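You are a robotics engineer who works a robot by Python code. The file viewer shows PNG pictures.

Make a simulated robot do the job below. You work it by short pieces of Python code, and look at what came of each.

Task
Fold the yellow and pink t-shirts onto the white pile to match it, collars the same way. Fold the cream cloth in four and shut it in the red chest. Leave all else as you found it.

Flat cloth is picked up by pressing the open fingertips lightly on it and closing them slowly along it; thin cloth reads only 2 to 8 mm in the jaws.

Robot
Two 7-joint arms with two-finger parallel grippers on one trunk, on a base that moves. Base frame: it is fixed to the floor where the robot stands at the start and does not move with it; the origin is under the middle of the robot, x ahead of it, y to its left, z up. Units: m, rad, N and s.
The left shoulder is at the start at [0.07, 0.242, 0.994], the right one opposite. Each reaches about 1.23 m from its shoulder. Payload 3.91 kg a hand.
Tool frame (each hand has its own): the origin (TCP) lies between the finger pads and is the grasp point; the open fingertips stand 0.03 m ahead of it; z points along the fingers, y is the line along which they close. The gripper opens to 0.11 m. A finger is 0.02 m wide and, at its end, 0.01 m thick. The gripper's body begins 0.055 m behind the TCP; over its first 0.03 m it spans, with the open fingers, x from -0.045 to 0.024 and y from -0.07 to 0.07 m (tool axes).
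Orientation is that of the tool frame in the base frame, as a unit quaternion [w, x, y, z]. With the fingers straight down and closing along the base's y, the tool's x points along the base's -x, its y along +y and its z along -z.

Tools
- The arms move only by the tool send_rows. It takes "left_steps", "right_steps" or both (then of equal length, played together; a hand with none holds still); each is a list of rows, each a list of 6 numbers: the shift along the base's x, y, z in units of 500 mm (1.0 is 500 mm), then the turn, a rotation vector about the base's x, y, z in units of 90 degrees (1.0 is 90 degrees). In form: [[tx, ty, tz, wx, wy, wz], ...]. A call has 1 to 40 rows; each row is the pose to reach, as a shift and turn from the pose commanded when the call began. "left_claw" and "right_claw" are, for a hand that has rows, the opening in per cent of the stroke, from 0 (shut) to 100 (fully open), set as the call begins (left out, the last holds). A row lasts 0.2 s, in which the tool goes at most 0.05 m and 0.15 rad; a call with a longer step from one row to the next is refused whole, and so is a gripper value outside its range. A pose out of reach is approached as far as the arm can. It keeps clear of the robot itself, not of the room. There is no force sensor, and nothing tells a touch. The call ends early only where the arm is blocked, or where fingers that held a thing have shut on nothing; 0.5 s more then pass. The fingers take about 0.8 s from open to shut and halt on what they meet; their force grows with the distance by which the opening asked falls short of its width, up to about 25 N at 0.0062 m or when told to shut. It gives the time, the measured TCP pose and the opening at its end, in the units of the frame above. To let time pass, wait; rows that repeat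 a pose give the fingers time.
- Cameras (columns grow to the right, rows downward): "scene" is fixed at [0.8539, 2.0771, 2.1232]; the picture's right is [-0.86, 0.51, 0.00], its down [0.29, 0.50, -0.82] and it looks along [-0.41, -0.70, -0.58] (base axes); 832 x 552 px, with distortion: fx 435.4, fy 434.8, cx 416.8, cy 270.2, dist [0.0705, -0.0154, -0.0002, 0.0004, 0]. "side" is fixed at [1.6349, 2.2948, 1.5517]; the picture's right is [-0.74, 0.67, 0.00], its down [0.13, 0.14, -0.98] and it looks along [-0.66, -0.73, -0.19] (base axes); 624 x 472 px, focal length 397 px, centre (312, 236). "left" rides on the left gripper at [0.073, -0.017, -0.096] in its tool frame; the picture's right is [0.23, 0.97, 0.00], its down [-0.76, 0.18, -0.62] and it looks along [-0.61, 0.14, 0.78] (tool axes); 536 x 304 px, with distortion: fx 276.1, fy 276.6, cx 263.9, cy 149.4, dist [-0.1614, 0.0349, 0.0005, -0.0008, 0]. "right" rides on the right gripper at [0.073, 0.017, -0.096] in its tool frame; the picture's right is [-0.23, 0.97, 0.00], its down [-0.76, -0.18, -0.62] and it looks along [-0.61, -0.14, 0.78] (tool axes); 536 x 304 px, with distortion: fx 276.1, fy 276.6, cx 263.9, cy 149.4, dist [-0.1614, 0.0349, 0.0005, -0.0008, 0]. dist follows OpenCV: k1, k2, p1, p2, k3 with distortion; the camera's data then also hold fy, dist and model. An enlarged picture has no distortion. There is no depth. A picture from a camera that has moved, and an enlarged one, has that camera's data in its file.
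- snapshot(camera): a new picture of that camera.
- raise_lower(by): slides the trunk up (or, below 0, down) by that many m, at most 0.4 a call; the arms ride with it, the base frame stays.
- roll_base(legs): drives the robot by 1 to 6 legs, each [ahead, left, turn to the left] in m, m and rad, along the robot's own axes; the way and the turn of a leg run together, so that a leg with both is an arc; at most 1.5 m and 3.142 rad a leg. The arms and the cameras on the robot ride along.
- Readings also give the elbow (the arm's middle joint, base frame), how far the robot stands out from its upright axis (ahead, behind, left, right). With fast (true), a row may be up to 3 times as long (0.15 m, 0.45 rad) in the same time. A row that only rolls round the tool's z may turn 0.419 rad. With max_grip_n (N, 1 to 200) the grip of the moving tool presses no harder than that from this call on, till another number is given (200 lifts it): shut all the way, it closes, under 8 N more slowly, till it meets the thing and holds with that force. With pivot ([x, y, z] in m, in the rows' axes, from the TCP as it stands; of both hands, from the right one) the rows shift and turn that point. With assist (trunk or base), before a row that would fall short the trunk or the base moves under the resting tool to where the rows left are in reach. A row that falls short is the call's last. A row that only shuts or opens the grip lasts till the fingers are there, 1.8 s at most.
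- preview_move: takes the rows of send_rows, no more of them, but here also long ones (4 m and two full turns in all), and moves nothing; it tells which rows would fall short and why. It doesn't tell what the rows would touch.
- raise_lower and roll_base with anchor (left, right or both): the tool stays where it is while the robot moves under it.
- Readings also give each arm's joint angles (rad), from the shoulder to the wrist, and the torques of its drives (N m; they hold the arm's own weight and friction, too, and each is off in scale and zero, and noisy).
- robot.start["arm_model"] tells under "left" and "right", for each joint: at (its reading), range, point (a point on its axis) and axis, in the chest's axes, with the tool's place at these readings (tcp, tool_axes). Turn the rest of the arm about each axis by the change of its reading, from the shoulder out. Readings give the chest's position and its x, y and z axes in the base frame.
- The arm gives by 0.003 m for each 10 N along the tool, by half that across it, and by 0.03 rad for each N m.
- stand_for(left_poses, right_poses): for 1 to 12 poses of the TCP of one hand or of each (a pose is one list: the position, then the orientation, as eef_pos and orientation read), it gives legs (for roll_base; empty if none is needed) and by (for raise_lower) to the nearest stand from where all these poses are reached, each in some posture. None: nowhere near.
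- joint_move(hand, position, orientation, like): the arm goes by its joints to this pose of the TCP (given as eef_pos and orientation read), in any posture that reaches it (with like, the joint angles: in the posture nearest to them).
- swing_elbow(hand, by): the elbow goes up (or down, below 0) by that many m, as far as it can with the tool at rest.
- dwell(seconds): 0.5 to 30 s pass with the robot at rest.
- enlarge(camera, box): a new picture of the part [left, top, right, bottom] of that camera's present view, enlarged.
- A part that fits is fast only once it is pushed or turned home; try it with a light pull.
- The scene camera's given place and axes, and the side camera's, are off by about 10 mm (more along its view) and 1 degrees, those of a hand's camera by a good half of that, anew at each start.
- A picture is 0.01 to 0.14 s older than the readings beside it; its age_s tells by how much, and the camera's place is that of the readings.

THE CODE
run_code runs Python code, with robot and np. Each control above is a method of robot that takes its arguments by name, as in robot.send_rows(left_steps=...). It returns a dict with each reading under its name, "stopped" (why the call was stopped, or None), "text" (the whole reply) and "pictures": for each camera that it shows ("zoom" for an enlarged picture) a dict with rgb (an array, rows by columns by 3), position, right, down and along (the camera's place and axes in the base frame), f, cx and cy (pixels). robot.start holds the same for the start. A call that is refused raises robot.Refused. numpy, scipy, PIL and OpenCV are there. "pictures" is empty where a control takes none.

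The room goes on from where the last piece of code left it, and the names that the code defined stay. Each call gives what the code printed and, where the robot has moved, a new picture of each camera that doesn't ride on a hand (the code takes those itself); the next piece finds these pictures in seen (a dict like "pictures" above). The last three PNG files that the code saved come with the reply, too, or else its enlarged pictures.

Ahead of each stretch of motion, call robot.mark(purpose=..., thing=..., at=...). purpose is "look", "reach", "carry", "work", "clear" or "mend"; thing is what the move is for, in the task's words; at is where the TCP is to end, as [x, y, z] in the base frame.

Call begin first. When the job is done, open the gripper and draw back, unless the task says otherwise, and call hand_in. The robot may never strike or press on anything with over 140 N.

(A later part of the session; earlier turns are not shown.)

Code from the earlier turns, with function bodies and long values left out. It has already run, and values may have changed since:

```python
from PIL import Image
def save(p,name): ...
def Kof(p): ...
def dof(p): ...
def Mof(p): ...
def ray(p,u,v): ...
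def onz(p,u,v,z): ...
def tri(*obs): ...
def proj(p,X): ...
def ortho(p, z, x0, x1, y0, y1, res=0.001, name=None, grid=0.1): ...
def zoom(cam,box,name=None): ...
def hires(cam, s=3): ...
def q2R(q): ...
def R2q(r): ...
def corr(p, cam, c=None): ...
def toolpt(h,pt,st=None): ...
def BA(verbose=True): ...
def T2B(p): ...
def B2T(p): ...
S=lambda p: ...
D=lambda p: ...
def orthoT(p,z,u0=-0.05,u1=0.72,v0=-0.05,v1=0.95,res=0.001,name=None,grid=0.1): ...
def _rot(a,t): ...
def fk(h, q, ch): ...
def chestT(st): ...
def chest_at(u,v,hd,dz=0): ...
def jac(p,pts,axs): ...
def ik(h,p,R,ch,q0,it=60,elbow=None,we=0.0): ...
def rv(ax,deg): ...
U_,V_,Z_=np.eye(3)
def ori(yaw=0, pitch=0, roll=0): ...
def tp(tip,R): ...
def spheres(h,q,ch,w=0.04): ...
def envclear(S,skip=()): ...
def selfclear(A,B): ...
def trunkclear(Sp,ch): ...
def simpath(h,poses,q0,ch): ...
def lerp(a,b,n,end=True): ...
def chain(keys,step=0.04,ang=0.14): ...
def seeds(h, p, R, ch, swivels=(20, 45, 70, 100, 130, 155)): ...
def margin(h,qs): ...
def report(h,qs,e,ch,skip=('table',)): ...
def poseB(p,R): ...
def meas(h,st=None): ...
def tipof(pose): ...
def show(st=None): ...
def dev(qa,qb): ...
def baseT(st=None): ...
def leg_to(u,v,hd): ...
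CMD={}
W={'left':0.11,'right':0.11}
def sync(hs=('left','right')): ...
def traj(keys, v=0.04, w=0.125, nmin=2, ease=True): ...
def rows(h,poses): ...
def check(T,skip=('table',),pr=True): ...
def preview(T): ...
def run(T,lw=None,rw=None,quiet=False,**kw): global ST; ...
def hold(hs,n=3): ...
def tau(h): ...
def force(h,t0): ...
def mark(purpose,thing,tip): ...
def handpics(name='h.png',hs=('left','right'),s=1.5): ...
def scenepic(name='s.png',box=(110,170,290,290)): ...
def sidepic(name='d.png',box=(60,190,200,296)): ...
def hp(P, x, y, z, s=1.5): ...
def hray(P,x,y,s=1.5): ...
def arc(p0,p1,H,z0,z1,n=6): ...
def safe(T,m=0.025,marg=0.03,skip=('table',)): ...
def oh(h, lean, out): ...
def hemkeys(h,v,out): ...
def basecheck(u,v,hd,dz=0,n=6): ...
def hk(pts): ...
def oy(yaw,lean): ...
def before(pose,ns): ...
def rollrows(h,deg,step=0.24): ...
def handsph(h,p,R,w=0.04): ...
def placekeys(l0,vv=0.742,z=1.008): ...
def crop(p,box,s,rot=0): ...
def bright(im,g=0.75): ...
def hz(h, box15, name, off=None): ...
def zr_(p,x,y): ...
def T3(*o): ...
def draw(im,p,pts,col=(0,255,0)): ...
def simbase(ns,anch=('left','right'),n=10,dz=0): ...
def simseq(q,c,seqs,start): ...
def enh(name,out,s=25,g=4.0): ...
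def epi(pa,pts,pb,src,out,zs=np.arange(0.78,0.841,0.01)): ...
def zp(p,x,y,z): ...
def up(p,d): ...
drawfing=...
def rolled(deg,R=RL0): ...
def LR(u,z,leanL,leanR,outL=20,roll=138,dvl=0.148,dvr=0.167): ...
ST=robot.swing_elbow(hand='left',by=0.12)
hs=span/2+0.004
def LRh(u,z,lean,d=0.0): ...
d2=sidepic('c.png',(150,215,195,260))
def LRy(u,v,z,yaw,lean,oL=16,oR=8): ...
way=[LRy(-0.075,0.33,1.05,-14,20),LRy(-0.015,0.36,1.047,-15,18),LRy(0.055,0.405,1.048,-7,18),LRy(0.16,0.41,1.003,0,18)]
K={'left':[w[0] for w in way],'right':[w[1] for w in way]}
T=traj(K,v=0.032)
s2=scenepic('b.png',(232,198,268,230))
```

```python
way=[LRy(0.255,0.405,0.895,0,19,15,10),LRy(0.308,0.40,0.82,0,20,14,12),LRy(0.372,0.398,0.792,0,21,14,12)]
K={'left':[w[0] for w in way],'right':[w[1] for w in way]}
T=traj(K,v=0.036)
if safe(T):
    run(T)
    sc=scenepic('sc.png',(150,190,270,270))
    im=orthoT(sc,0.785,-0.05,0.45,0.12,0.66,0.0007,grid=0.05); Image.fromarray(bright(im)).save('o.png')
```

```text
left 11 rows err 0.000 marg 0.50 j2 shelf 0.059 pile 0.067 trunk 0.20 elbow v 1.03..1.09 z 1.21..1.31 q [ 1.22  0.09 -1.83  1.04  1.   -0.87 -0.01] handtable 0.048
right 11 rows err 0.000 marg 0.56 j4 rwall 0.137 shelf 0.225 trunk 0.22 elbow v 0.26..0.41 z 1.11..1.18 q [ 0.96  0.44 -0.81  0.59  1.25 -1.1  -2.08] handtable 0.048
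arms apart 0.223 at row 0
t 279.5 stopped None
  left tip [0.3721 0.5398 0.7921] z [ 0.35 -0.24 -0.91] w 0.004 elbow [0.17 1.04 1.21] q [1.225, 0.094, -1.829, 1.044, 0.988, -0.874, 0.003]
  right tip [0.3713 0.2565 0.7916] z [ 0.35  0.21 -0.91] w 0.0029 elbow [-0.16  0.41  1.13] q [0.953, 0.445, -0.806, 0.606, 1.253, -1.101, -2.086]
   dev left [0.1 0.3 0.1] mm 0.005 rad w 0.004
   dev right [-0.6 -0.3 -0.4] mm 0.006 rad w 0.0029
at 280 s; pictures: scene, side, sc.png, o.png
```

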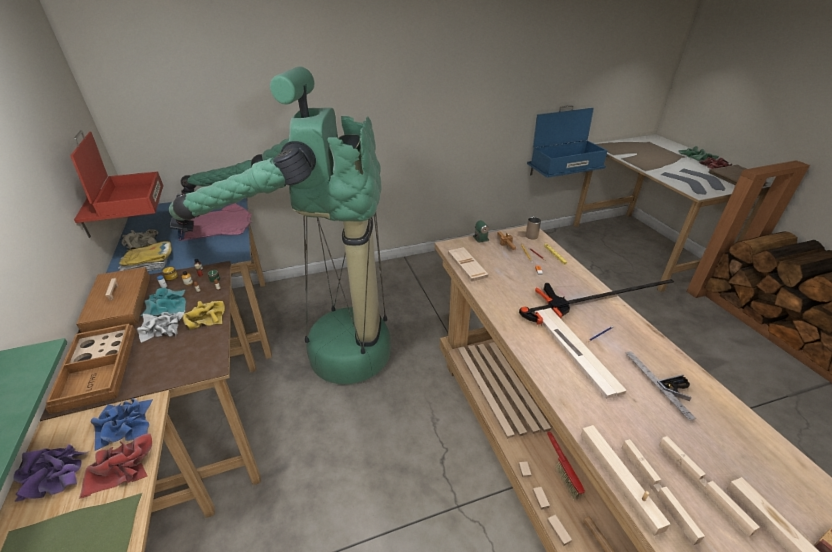

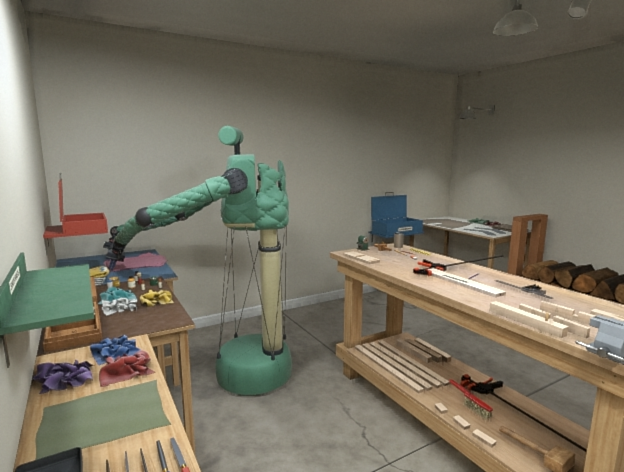

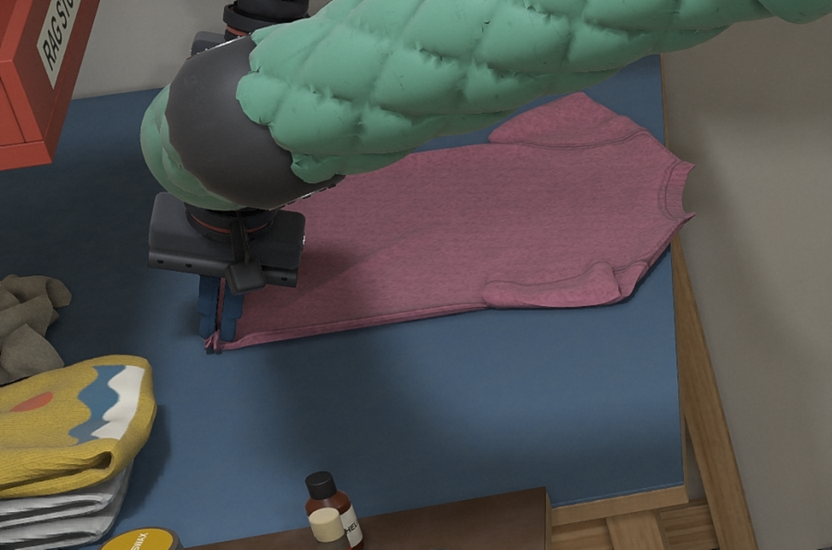

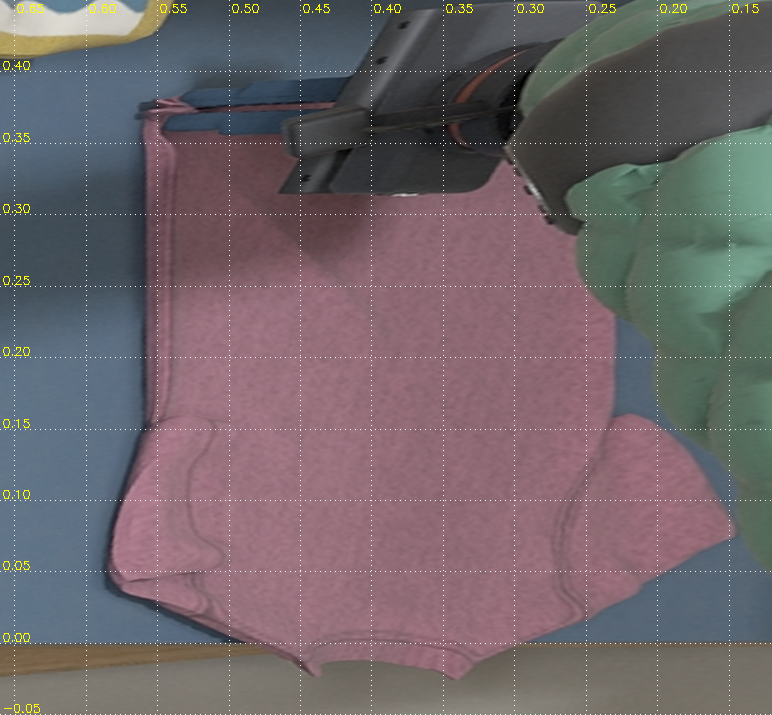

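```python
vc=0.398
def foldkeys(u,v0,v1,H,pitch,r0,r1,yaw=0,z0=0.783,z1=0.797):
    return [tp(p,ori(yaw,pitch,r0+(r1-r0)*s)) for p,s in arc((u,v0),(u,v1),H,z0,z1)]
relL=tp((0.385,0.545,0.84),oh('left',22,14)); relR=tp((0.375,0.26,0.85),oh('right',21,12))
L1=[relL,tp((0.372,0.535,0.82),ori(0,22,0)),tp((0.372,0.535,0.783),ori(0,22,0))]+foldkeys(0.372,0.522,0.452,0.035,22,0,45)
R1=[relR,tp((0.09,0.47,0.84),ori(0,12,40)),tp((0.09,0.51,0.79),ori(0,12,40)),tp((0.09,0.42,0.85),ori(0,12,45)),tp((0.09,0.34,0.80),ori(0,12,50))]
L2=[tp((0.372,0.40,0.85),ori(0,22,30)),tp((0.372,0.26,0.82),ori(0,22,0)),tp((0.372,0.26,0.783),ori(0,22,0))]+foldkeys(0.372,0.274,0.344,0.035,22,0,-45)
R2=[tp((0.09,0.30,0.85),ori(0,12,30)),tp((0.10,0.19,0.82),ori(0,12,0)),tp((0.10,0.19,0.783),ori(0,12,0))]+foldkeys(0.10,0.20,0.42,0.08,12,0,-45)
q={h:np.array(ST[h+'_joint angles']) for h in('left','right')}; c=chestT(ST)
q1=simseq(q,c,{'left':L1,'right':R1},CMD)
q2=simseq(q1,c,{'left':L2,'right':R2},{'left':L1[-1],'right':R1[-1]})
for ns in [(-0.46,0.90,-28),(-0.465,0.813,-36)]:
    q,c=simbase(ns); print(ns)
    q1=simseq(q,c,{'left':L1,'right':R1},CMD)
    q2=simseq(q1,c,{'left':L2,'right':R2},{'left':L1[-1],'right':R1[-1]})
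```

```text
left err 0.285 marg 0.02 j2 pile 0.025 shelf 0.029 trunk 0.12 elbow v 0.82..1.05 z 1.15..1.23 q [ 1.11 -0.38 -1.79  0.05  0.75 -1.65  0.99]
   right err 0.000 marg 0.52 j4 rwall 0.134 shelf 0.192 trunk 0.22 elbow v 0.33..0.41 z 1.02..1.14 q [ 0.43  0.76 -0.5   1.21  1.76 -1.47 -0.32]
   apart 0.288
   left err 0.372 marg 0.02 j4 shelf -0.001 pile 0.032 trunk 0.12 elbow v 0.82..0.88 z 1.16..1.21 q [ 1.11 -0.26 -1.8   0.42  1.25 -0.27  1.47]
   right err 0.000 marg 0.37 j6 rwall 0.139 shelf 0.265 trunk 0.22 elbow v 0.28..0.35 z 1.04..1.12 q [ 0.52  0.74 -1.06  1.77  0.02 -1.64  0.46]
   apart 0.079
(-0.46, 0.9, -28)
   left err 0.035 marg 0.02 j4 shelf 0.029 pile 0.064 trunk 0.12 elbow v 0.68..1.04 z 1.15..1.25 q [ 1.09 -0.37 -1.77  0.05  0.8  -1.58  0.98]
   right err 0.000 marg 0.52 j6 rwall 0.134 shelf 0.192 trunk 0.16 elbow v 0.30..0.35 z 0.97..1.13 q [ 0.46  0.56 -0.53  1.3   1.59 -1.49 -0.19]
   apart 0.132
   left err 2.312 marg 0.02 j4 shelf 0.107 pile 0.192 trunk -0.04 elbow v 0.67..1.04 z 1.17..1.94 q [ 2.95 -0.38 -0.27  0.05  2.39 -1.99 -2.98]
   right err 0.000 marg 0.27 j6 rwall 0.139 shelf 0.265 trunk 0.18 elbow v 0.24..0.32 z 1.00..1.07 q [ 0.59  0.51 -1.2   1.73 -0.04 -1.74  0.45]
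   apart 0.297
(-0.465, 0.813, -36)
   left err 0.000 marg 0.23 j6 shelf 0.026 pile 0.064 trunk 0.20 elbow v 0.73..1.04 z 1.17..1.28 q [ 1.14  0.17 -1.76  0.82  0.87 -1.78  1.27]
   right err 0.000 marg 0.45 j2 rwall 0.134 shelf 0.192 trunk 0.10 elbow v 0.27..0.34 z 0.93..1.12 q [ 0.47  0.36 -0.58  1.35  1.43 -1.52 -0.11]
   apart 0.135
   left err 0.000 marg 0.23 j6 shelf 0.057 pile 0.138 trunk 0.19 elbow v 0.70..0.95 z 1.10..1.20 q [ 0.87  0.54 -1.34  1.31  0.48 -0.53  1.93]
   right err 0.000 marg 0.20 j6 rwall 0.139 shelf 0.265 trunk 0.13 elbow v 0.21..0.30 z 0.96..1.03 q [ 0.63  0.28 -1.32  1.66 -0.09 -1.81  0.45]
   apart 0.115
at 280 s; pictures: none, as the robot has not moved
```

```python
leg=leg_to(-0.465,0.813,-36); print(leg)
mark('reach','pink t-shirt',tipof(CMD['right']))
ST=robot.roll_base(legs=[leg],anchor='both'); sync(); show(); print(baseT(),chestT(ST)[0])
sc=scenepic('sc.png',(150,190,270,270))
```

```text
[0.0865732205987474, -0.16891622856325025, -0.26463689105011123]
t 284.0 stopped None
  left tip [0.3731 0.5397 0.7927] z [ 0.34 -0.25 -0.91] w 0.004 elbow [0.26 1.03 1.26] q [1.236, 0.773, -1.873, 1.606, 0.785, -0.846, 0.244]
  right tip [0.3713 0.2561 0.7923] z [ 0.35  0.2  -0.92] w 0.0029 elbow [-0.2   0.29  1.1 ] q [0.948, 0.103, -0.988, 0.759, 1.073, -1.087, -1.792]
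(np.float64(-0.4657637223338067), np.float64(0.8174398397058594), np.float64(-36.135396169358216)) [-0.4482  0.8111  1.4022]
at 284 s; pictures: scene, side, sc.png
```

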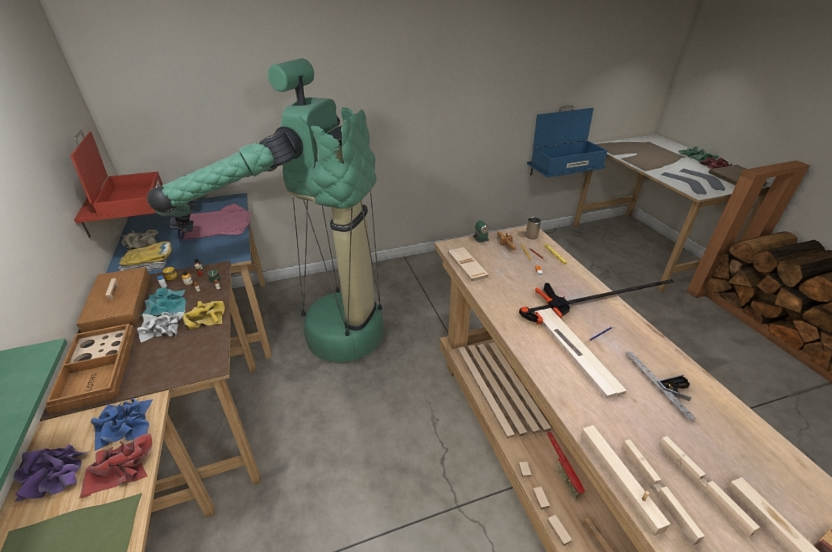

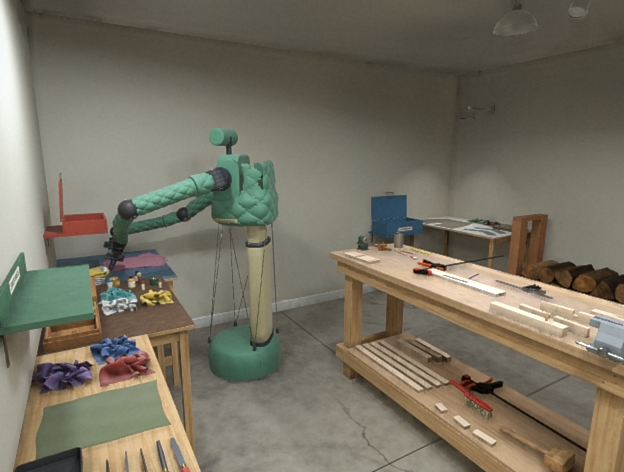

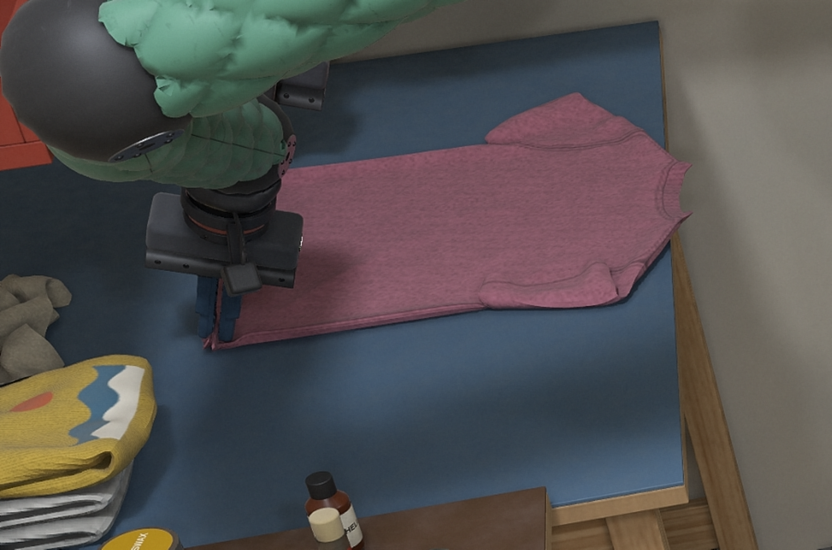

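```python
print({h:{k:round(float(v),3) for k,v in envclear(spheres(h,ST[h+'_joint angles'],chestT(ST),W[h])).items() if v<0.15} for h in('left','right')})
pl,Rl=CMD['left']; pr_,Rr_=CMD['right']
K={'left':[(pl+[0.004,0,0.012],Rl),tp((0.372,0.54,0.825),oh('left',23,12)),tp((0.362,0.535,0.835),rv(V_,-24)@ori(-45,5,0)),tp((0.366,0.535,0.825),ori(0,24,0))],
   'right':[(pr_+[0.004,0,0.012],Rr_),tp((0.37,0.262,0.83),oh('right',21,12)),tp((0.23,0.34,0.87),rv(V_,-16)@ori(45,10,8)),tp((0.085,0.44,0.85),ori(0,12,25))]}
T=traj(K,v=0.045,w=0.14); T={h:[CMD[h]]+T[h] for h in T}
print(safe(T))
```

```text
{'left': {'table': 0.054, 'shelf': 0.032, 'pile': 0.064}, 'right': {'table': 0.055, 'rwall': 0.137}}
left 17 rows err 0.000 marg 0.68 j6 shelf 0.030 pile 0.065 trunk 0.27 elbow v 1.01..1.03 z 1.18..1.27 q [ 1.04  0.71 -1.52  1.61  0.71 -1.32  1.69] handtable 0.049
right 17 rows err 0.000 marg 0.46 j6 rwall 0.136 shelf 0.185 trunk 0.13 elbow v 0.24..0.30 z 0.95..1.11 q [ 0.43  0.37 -0.72  1.78  0.96 -1.55  0.24] handtable 0.049
arms apart 0.133 at row 11
True
at 284 s; pictures: scene, side
```

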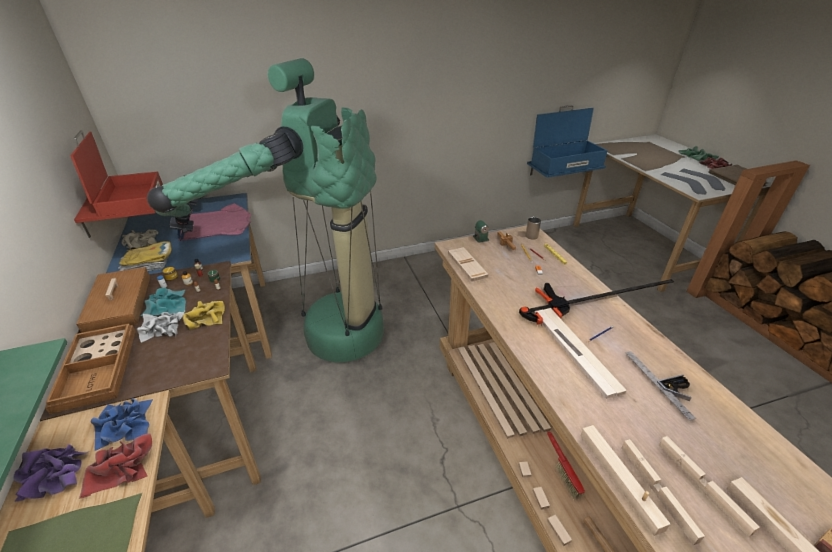

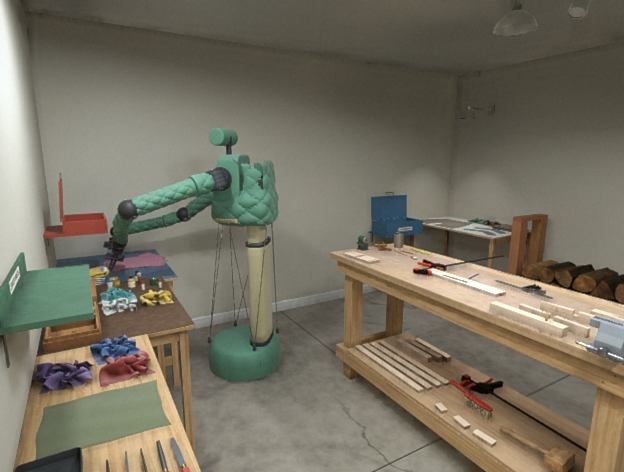

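```python
mark('reach','pink t-shirt',(0.085,0.50,0.79))
run(T,lw=0.022,rw=0.022)
P=handpics('hp.png',['left','right'])
sc=scenepic('sc.png',(150,190,270,270))
```

```text
t 289.1 stopped None
  left tip [0.3639 0.5322 0.8254] z [ 0.41 -0.   -0.91] w 0.022 elbow [0.23 1.01 1.18] q [1.037, 0.712, -1.513, 1.602, 0.705, -1.319, 1.689]
  right tip [0.0818 0.4378 0.8499] z [ 0.21  0.41 -0.89] w 0.0218 elbow [-0.46  0.3   0.95] q [0.428, 0.37, -0.719, 1.78, 0.955, -1.546, 0.239]
   dev left [-2.2 -2.8  0.4] mm 0.003 rad w 0.022
   dev right [-3.2 -2.2 -0.1] mm 0.001 rad w 0.0218
at 289 s; pictures: scene, side, hp.png, sc.png
```

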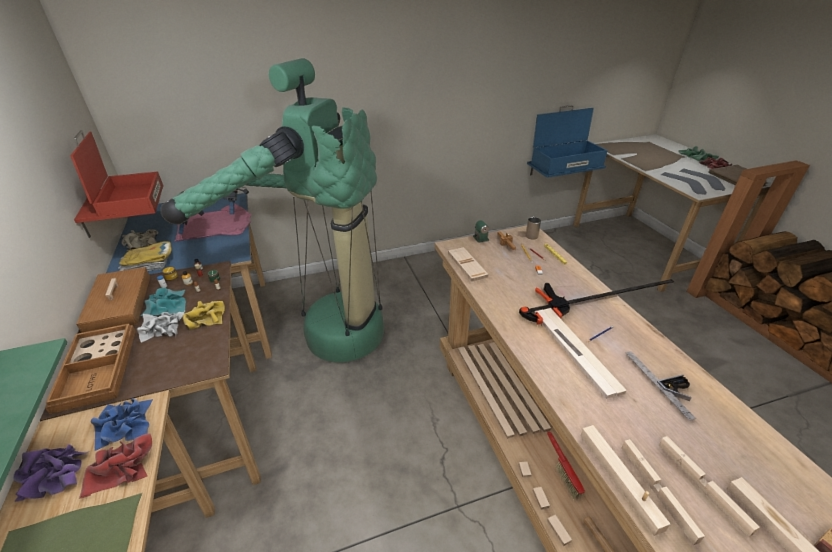

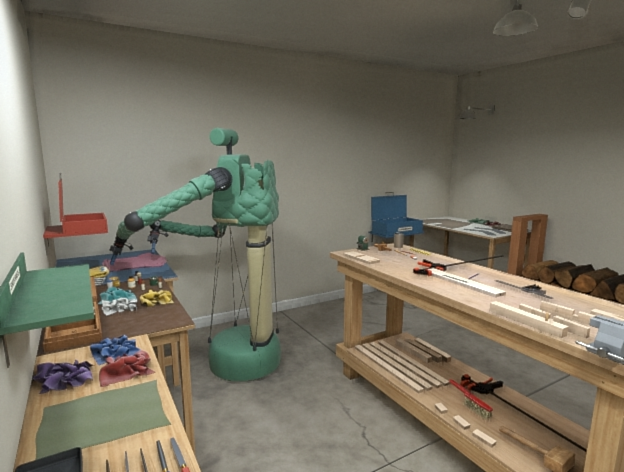

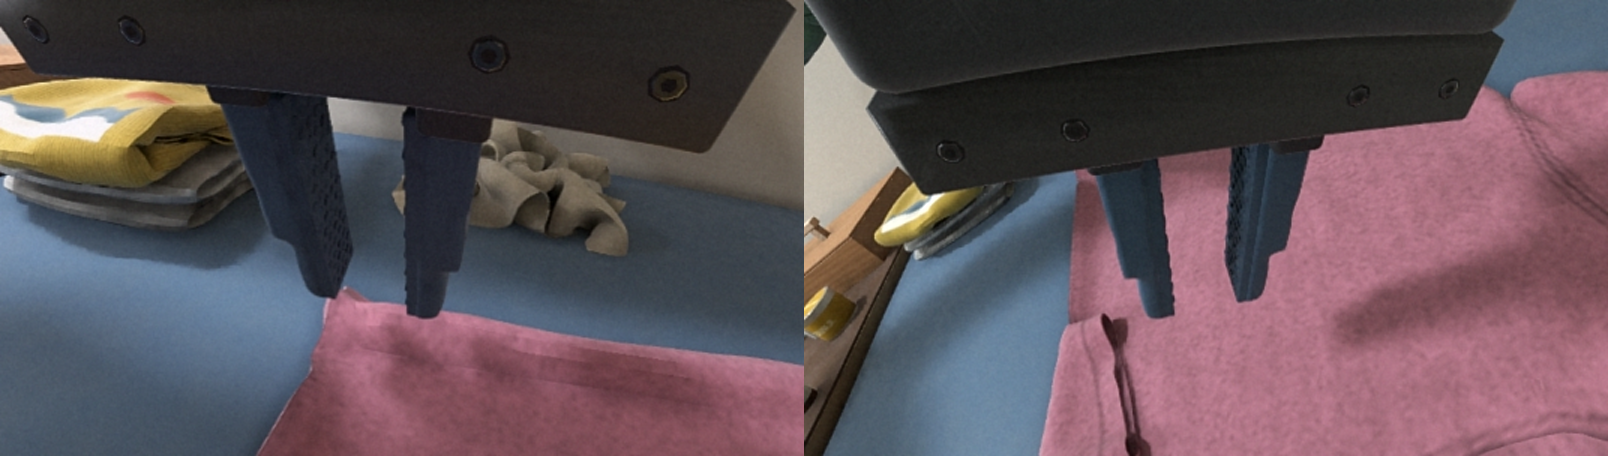

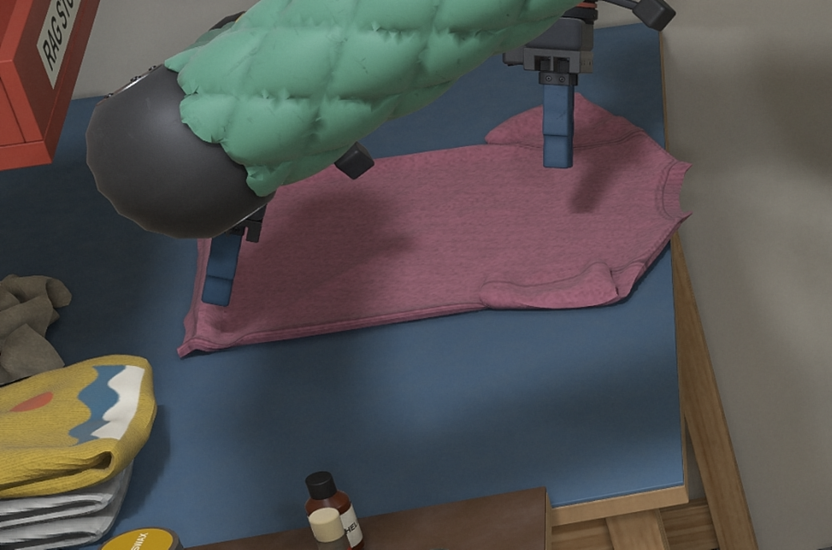

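```python
sync()
pR=hz('right',(1010,290,1230,456),'a.png')
s2=scenepic('b.png',(212,218,250,243))
im=orthoT(sc,0.787,-0.05,0.45,0.12,0.66,0.0007,grid=0.05); Image.fromarray(bright(im)).save('o.png')
print(hp(P,345,290,0.79),hp(P,315,360,0.79),hp(P,262,452,0.79),hp(P,600,340,0.784))
```

```text
[0.4005 0.5562 0.79  ] [0.3562 0.5525 0.79  ] [0.3165 0.5531 0.79  ] [0.4072 0.4391 0.784 ]
at 289 s; pictures: a.png, b.png, o.png
```

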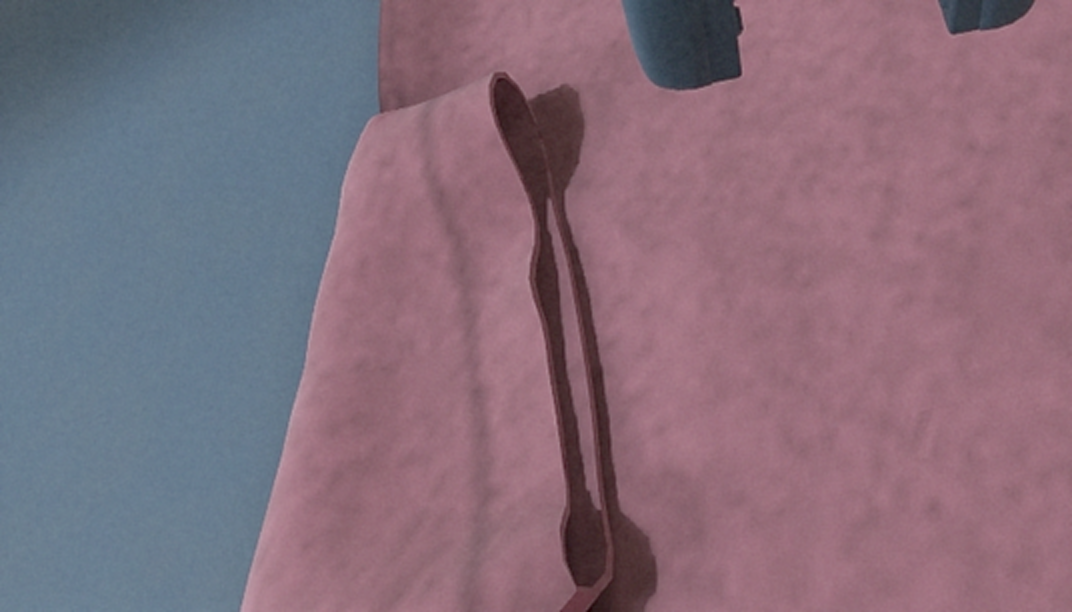

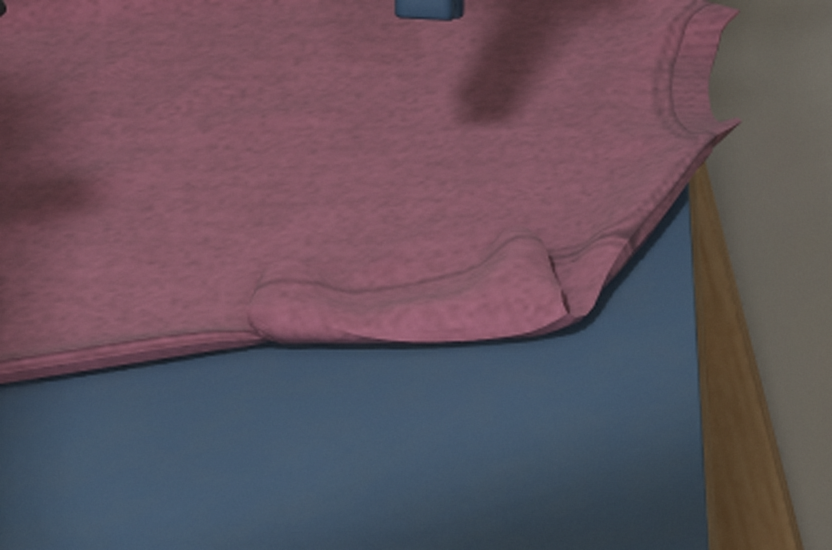

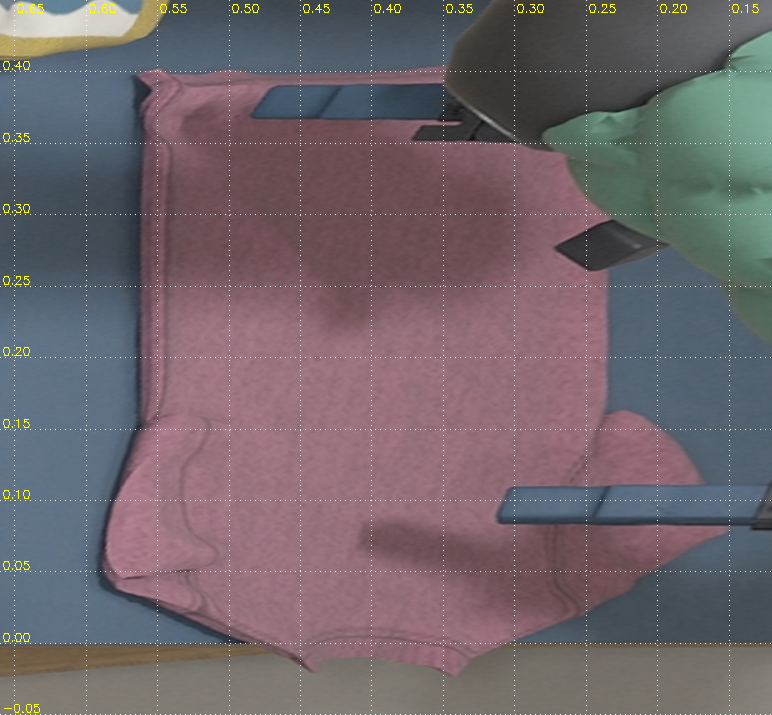

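```python
for nm,(x,y,z) in {'armpit end':(498,75,0.80),'mid up':(555,400,0.79),'mid low':(600,400,0.785),'top end':(585,590,0.80),'top low':(610,570,0.79)}.items(): print(nm,zp(pR,x,y,z))
pinL=tp((0.376,0.533,0.784),ori(0,24,0)); pinR=tp((0.066,0.528,0.787),ori(0,12,0))
T=traj({'left':[up(pinL,0.025)],'right':[up(pinR,0.04)]},v=0.04)
if safe(T):
    run(T,lw=0.036,rw=0.038)
    P=handpics('hp.png',['left','right']); drawfing(P,{'left':pinL,'right':pinR},W,'hp.png')
    pR2=hz('right',(1080,260,1330,440),'a.png')
```

```text
armpit end [0.1491 0.5198 0.8   ]
mid up [0.0891 0.5185 0.79  ]
mid low [0.0888 0.5136 0.785 ]
top end [0.0551 0.509  0.8   ]
top low [0.061  0.5113 0.79  ]
left 6 rows err 0.000 marg 0.69 j6 shelf 0.050 pile 0.086 trunk 0.27 elbow v 1.01..1.01 z 1.18..1.18 q [ 1.03  0.7  -1.52  1.55  0.71 -1.29  1.67] handtable 0.068
right 6 rows err 0.000 marg 0.34 j6 rwall 0.238 shelf 0.287 trunk 0.11 elbow v 0.30..0.33 z 0.94..0.95 q [ 0.45  0.31 -1.    1.9   0.47 -1.67  0.45] handtable 0.090
arms apart 0.118 at row 2
t 290.6 stopped None
  left tip [0.3767 0.5338 0.8089] z [ 0.41  0.   -0.91] w 0.0358 elbow [0.23 1.01 1.18] q [1.023, 0.702, -1.511, 1.555, 0.702, -1.288, 1.669]
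  right tip [0.0666 0.5286 0.8276] z [ 0.21 -0.   -0.98] w 0.0378 elbow [-0.43  0.33  0.94] q [0.445, 0.307, -1.002, 1.902, 0.452, -1.663, 0.456]
   dev left [ 0.7  0.7 -0.1] mm 0.002 rad w 0.0358
   dev right [0.5 0.7 0.6] mm 0.004 rad w 0.0378
at 291 s; pictures: scene, side, hp.png, a.png
```

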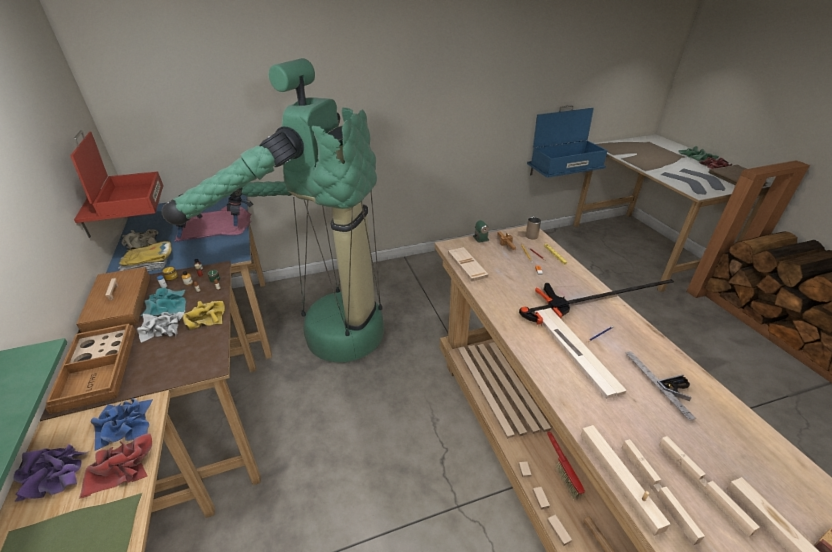

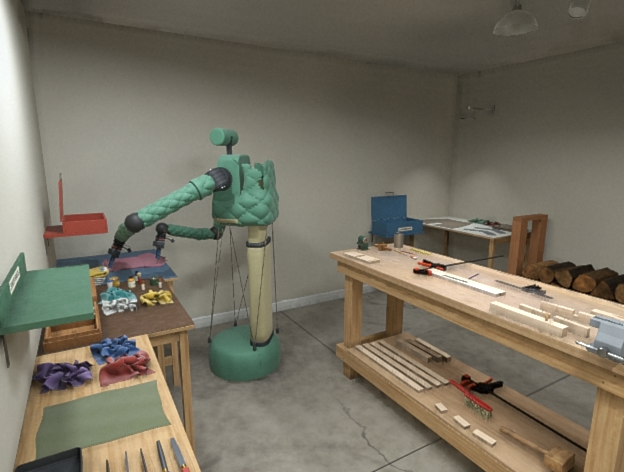

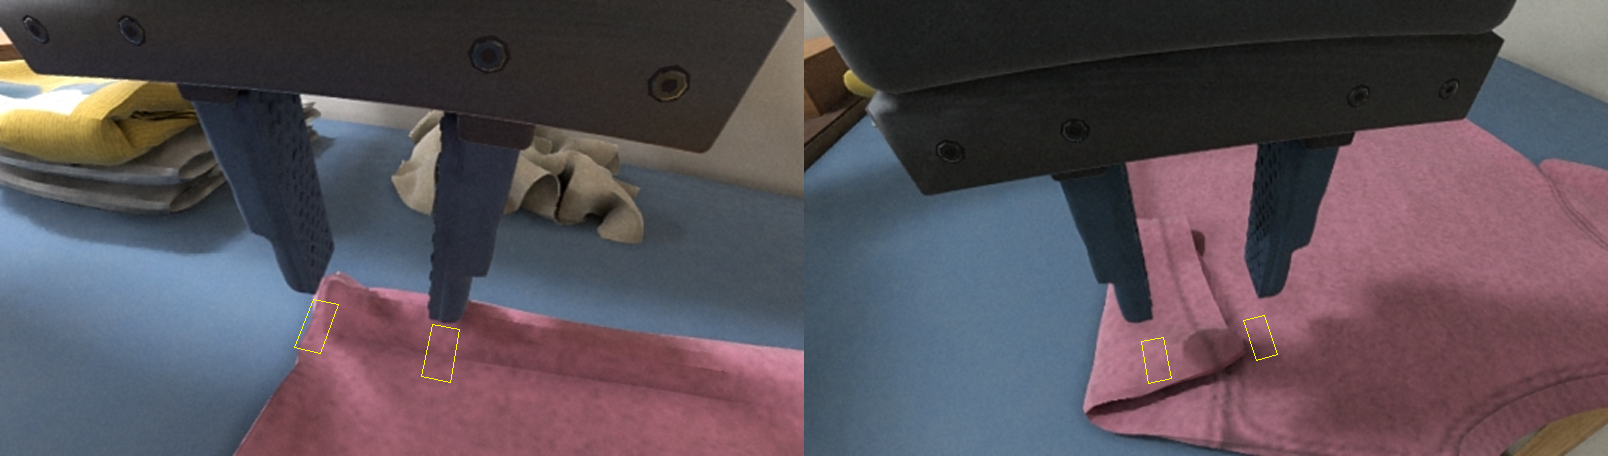

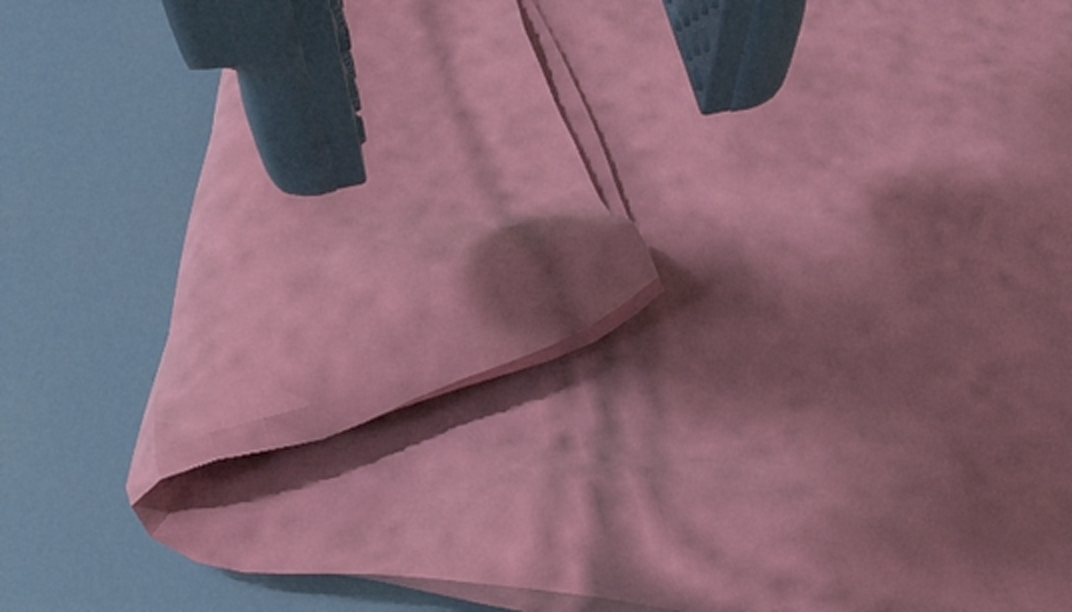

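```python
X=T3(zr_(pR,590,592),zr_(pR2,662,288))
pinL=tp((0.376,0.536,0.784),ori(0,24,0)); pinR=tp((0.066,min(0.524,X[1]+0.014),0.7875),ori(0,12,0))
T=traj({'left':[up(pinL,0.01),pinL],'right':[up(pinR,0.018),pinR]},v=0.02)
t0={h:tau(h) for h in('left','right')}
if safe(T):
    run(T,quiet=True)
    print({h:np.round(force(h,t0[h]),1) for h in t0})
    P=handpics('hp.png',['left','right'])
```

```text
[0.0585 0.5139 0.7909] [0.0005 0.0005]
left 4 rows err 0.000 marg 0.72 j6 shelf 0.052 pile 0.071 trunk 0.26 elbow v 1.01..1.01 z 1.16..1.17 q [ 1.    0.69 -1.52  1.52  0.69 -1.26  1.67] handtable 0.043
right 4 rows err 0.000 marg 0.36 j6 rwall 0.265 shelf 0.304 trunk 0.11 elbow v 0.33..0.33 z 0.93..0.94 q [ 0.42  0.31 -1.01  1.84  0.44 -1.59  0.43] handtable 0.050
arms apart 0.124 at row 3
   dev left [0.3 0.1 1.9] mm 0.005 rad w 0.0358
   dev right [0.2 0.8 0.2] mm 0.006 rad w 0.0378
{'left': array([ 0.4, -0. ,  8.1]), 'right': array([ 1.2, -0.6, -0.4])}
at 292 s; pictures: scene, side, hp.png
```

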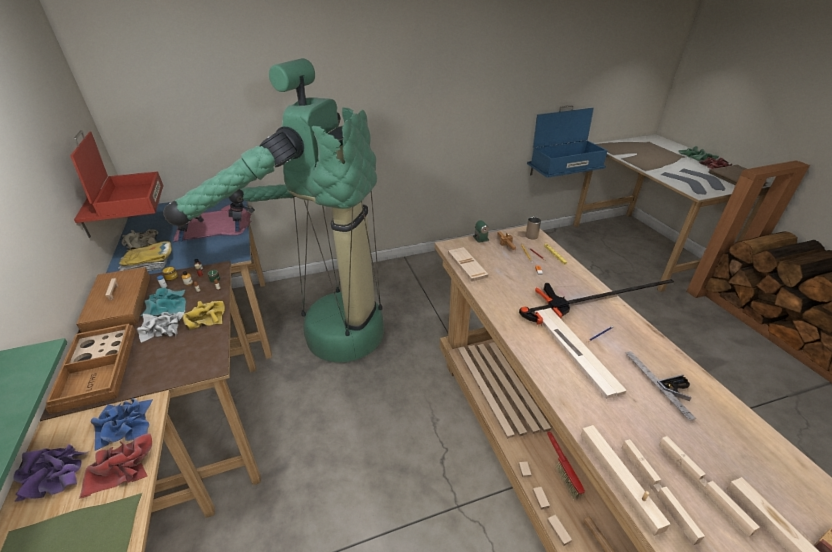

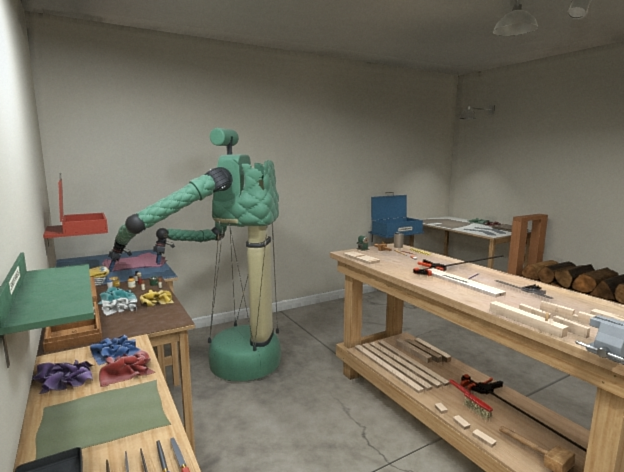

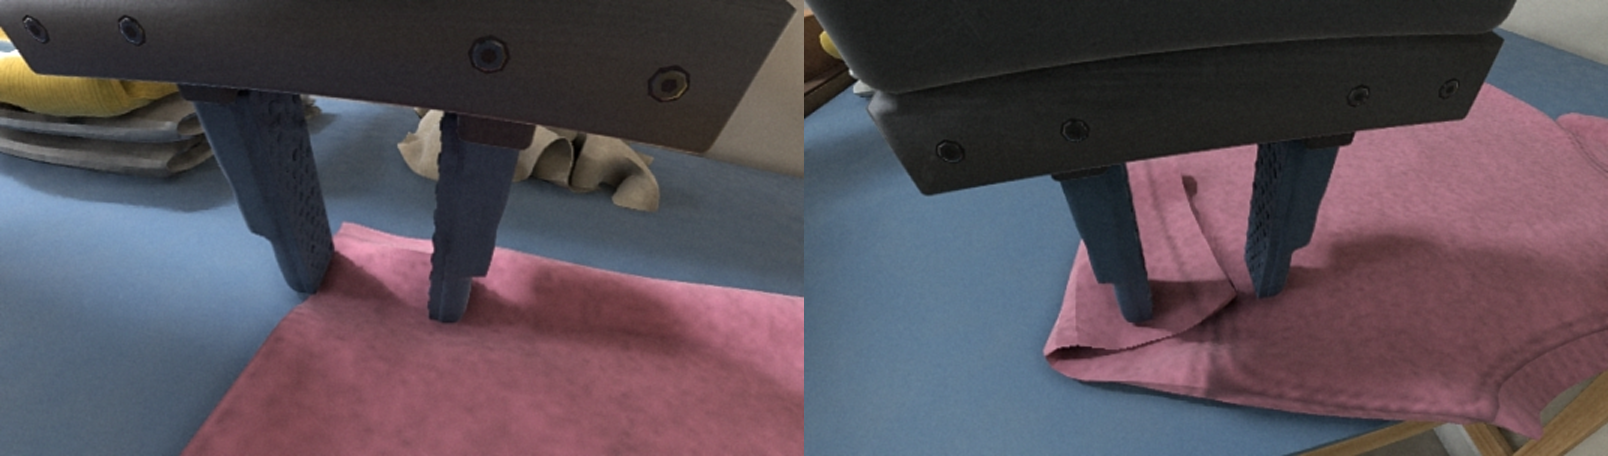

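```python
def closerows(h,d,n=6):
    p,R=CMD[h]; return [(p+np.array(d)*s,R) for s in ([0.3,0.6,0.9,1.0]+[1.0]*(n-4))]
T={'left':closerows('left',(0,-0.013,0)),'right':closerows('right',(0,0.002,0))}
run(T,lw=0,rw=0)
P=handpics('hp.png',['left','right'])
```

```text
t 293.2 stopped None
  left tip [0.3761 0.5228 0.786 ] z [ 0.41  0.   -0.91] w 0.0032 elbow [0.23 0.99 1.17] q [1.012, 0.667, -1.524, 1.501, 0.695, -1.258, 1.667]
  right tip [0.066  0.5266 0.7877] z [ 0.21 -0.   -0.98] w 0.0025 elbow [-0.44  0.33  0.93] q [0.421, 0.311, -1.014, 1.845, 0.431, -1.592, 0.436]
   dev left [ 0.2 -0.2  2. ] mm 0.002 rad w 0.0032
   dev right [-0.1  0.6  0.2] mm 0.003 rad w 0.0025
at 293 s; pictures: scene, side, hp.png
```

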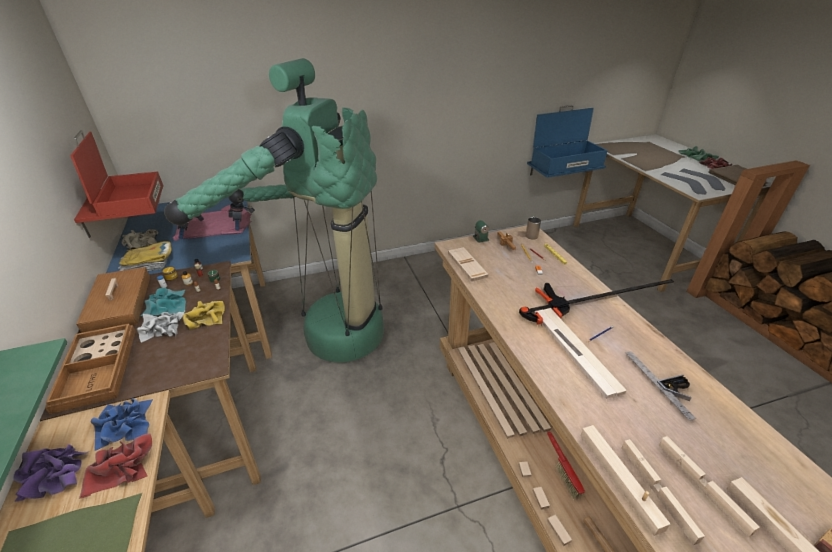

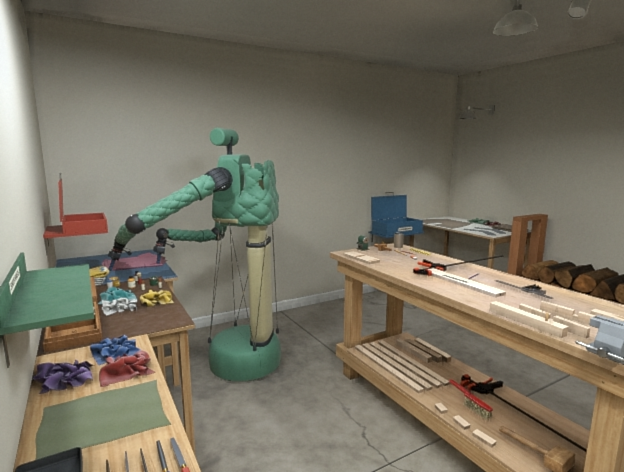

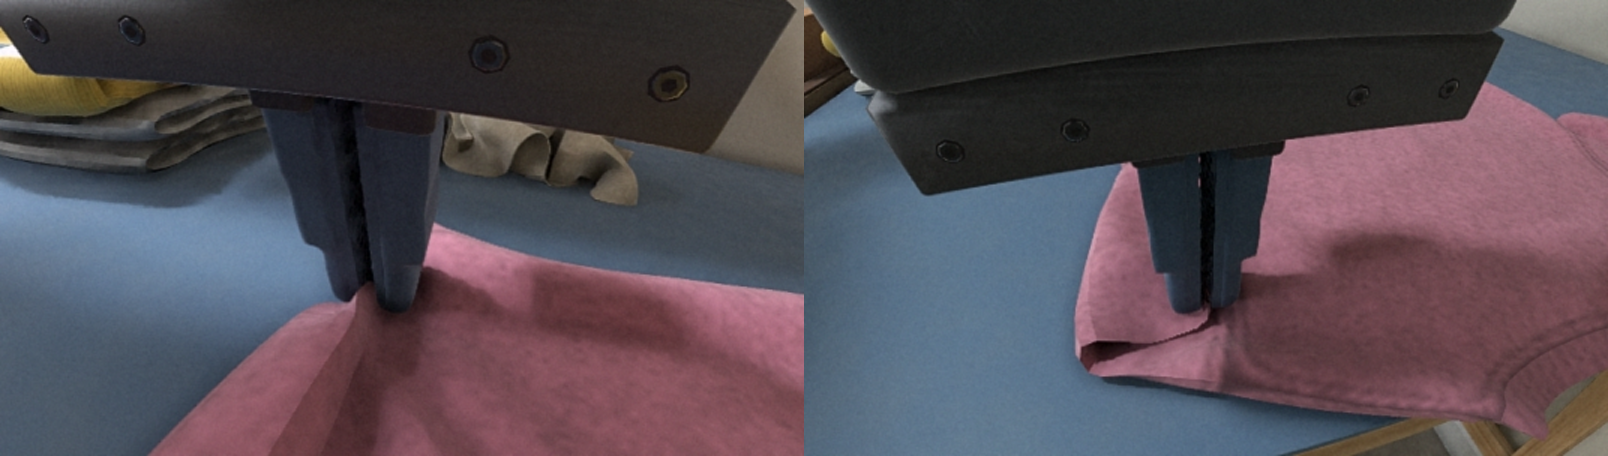

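```python
Lp=[(0.524,0.797,2),(0.519,0.808,10),(0.503,0.817,22),(0.482,0.817,33),(0.467,0.808,41),(0.459,0.797,45)]
Rp=[(0.066,0.523,0.825,5),(0.069,0.503,0.868,15),(0.072,0.462,0.888,27),(0.075,0.412,0.872,37),(0.076,0.374,0.836,43),(0.076,0.356,0.799,45)]
K={'left':[tp((0.376,v,z),ori(0,24,r)) for v,z,r in Lp],'right':[tp((u,v,z),ori(0,12,r)) for u,v,z,r in Rp]}
T=traj(K,v=0.03,w=0.12)
if safe(T):
    mark('work','pink t-shirt',(0.076,0.356,0.799))
    run(T)
    P=handpics('hp.png',['left','right'])
    sc=scenepic('sc.png',(150,190,270,270))
    im=orthoT(sc,0.789,-0.05,0.45,0.12,0.66,0.0007,grid=0.05); Image.fromarray(bright(im)).save('o.png')
```

```text
left 12 rows err 0.000 marg 0.19 j6 shelf 0.051 pile 0.085 trunk 0.21 elbow v 0.76..0.99 z 1.16..1.18 q [ 1.13  0.23 -1.73  0.93  0.81 -1.81  1.31] handtable 0.029
right 12 rows err 0.000 marg 0.38 j6 rwall 0.170 shelf 0.283 trunk 0.11 elbow v 0.30..0.33 z 0.93..0.95 q [ 0.4   0.37 -0.55  1.49  1.31 -1.53 -0.05] handtable 0.037
arms apart 0.124 at row 0
t 296.9 stopped None
  left tip [0.376  0.4588 0.7964] z [ 0.41  0.65 -0.65] w 0.0031 elbow [0.18 0.76 1.17] q [1.127, 0.237, -1.71, 0.948, 0.798, -1.817, 1.309]
  right tip [0.0766 0.3561 0.7986] z [ 0.21  0.69 -0.69] w 0.0025 elbow [-0.47  0.3   0.94] q [0.4, 0.365, -0.548, 1.497, 1.295, -1.531, -0.045]
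   dev left [-0.  -0.2 -0.6] mm 0.001 rad w 0.0031
   dev right [ 0.6  0.2 -0.3] mm 0.005 rad w 0.0025
at 297 s; pictures: scene, side, hp.png, sc.png, o.png
```

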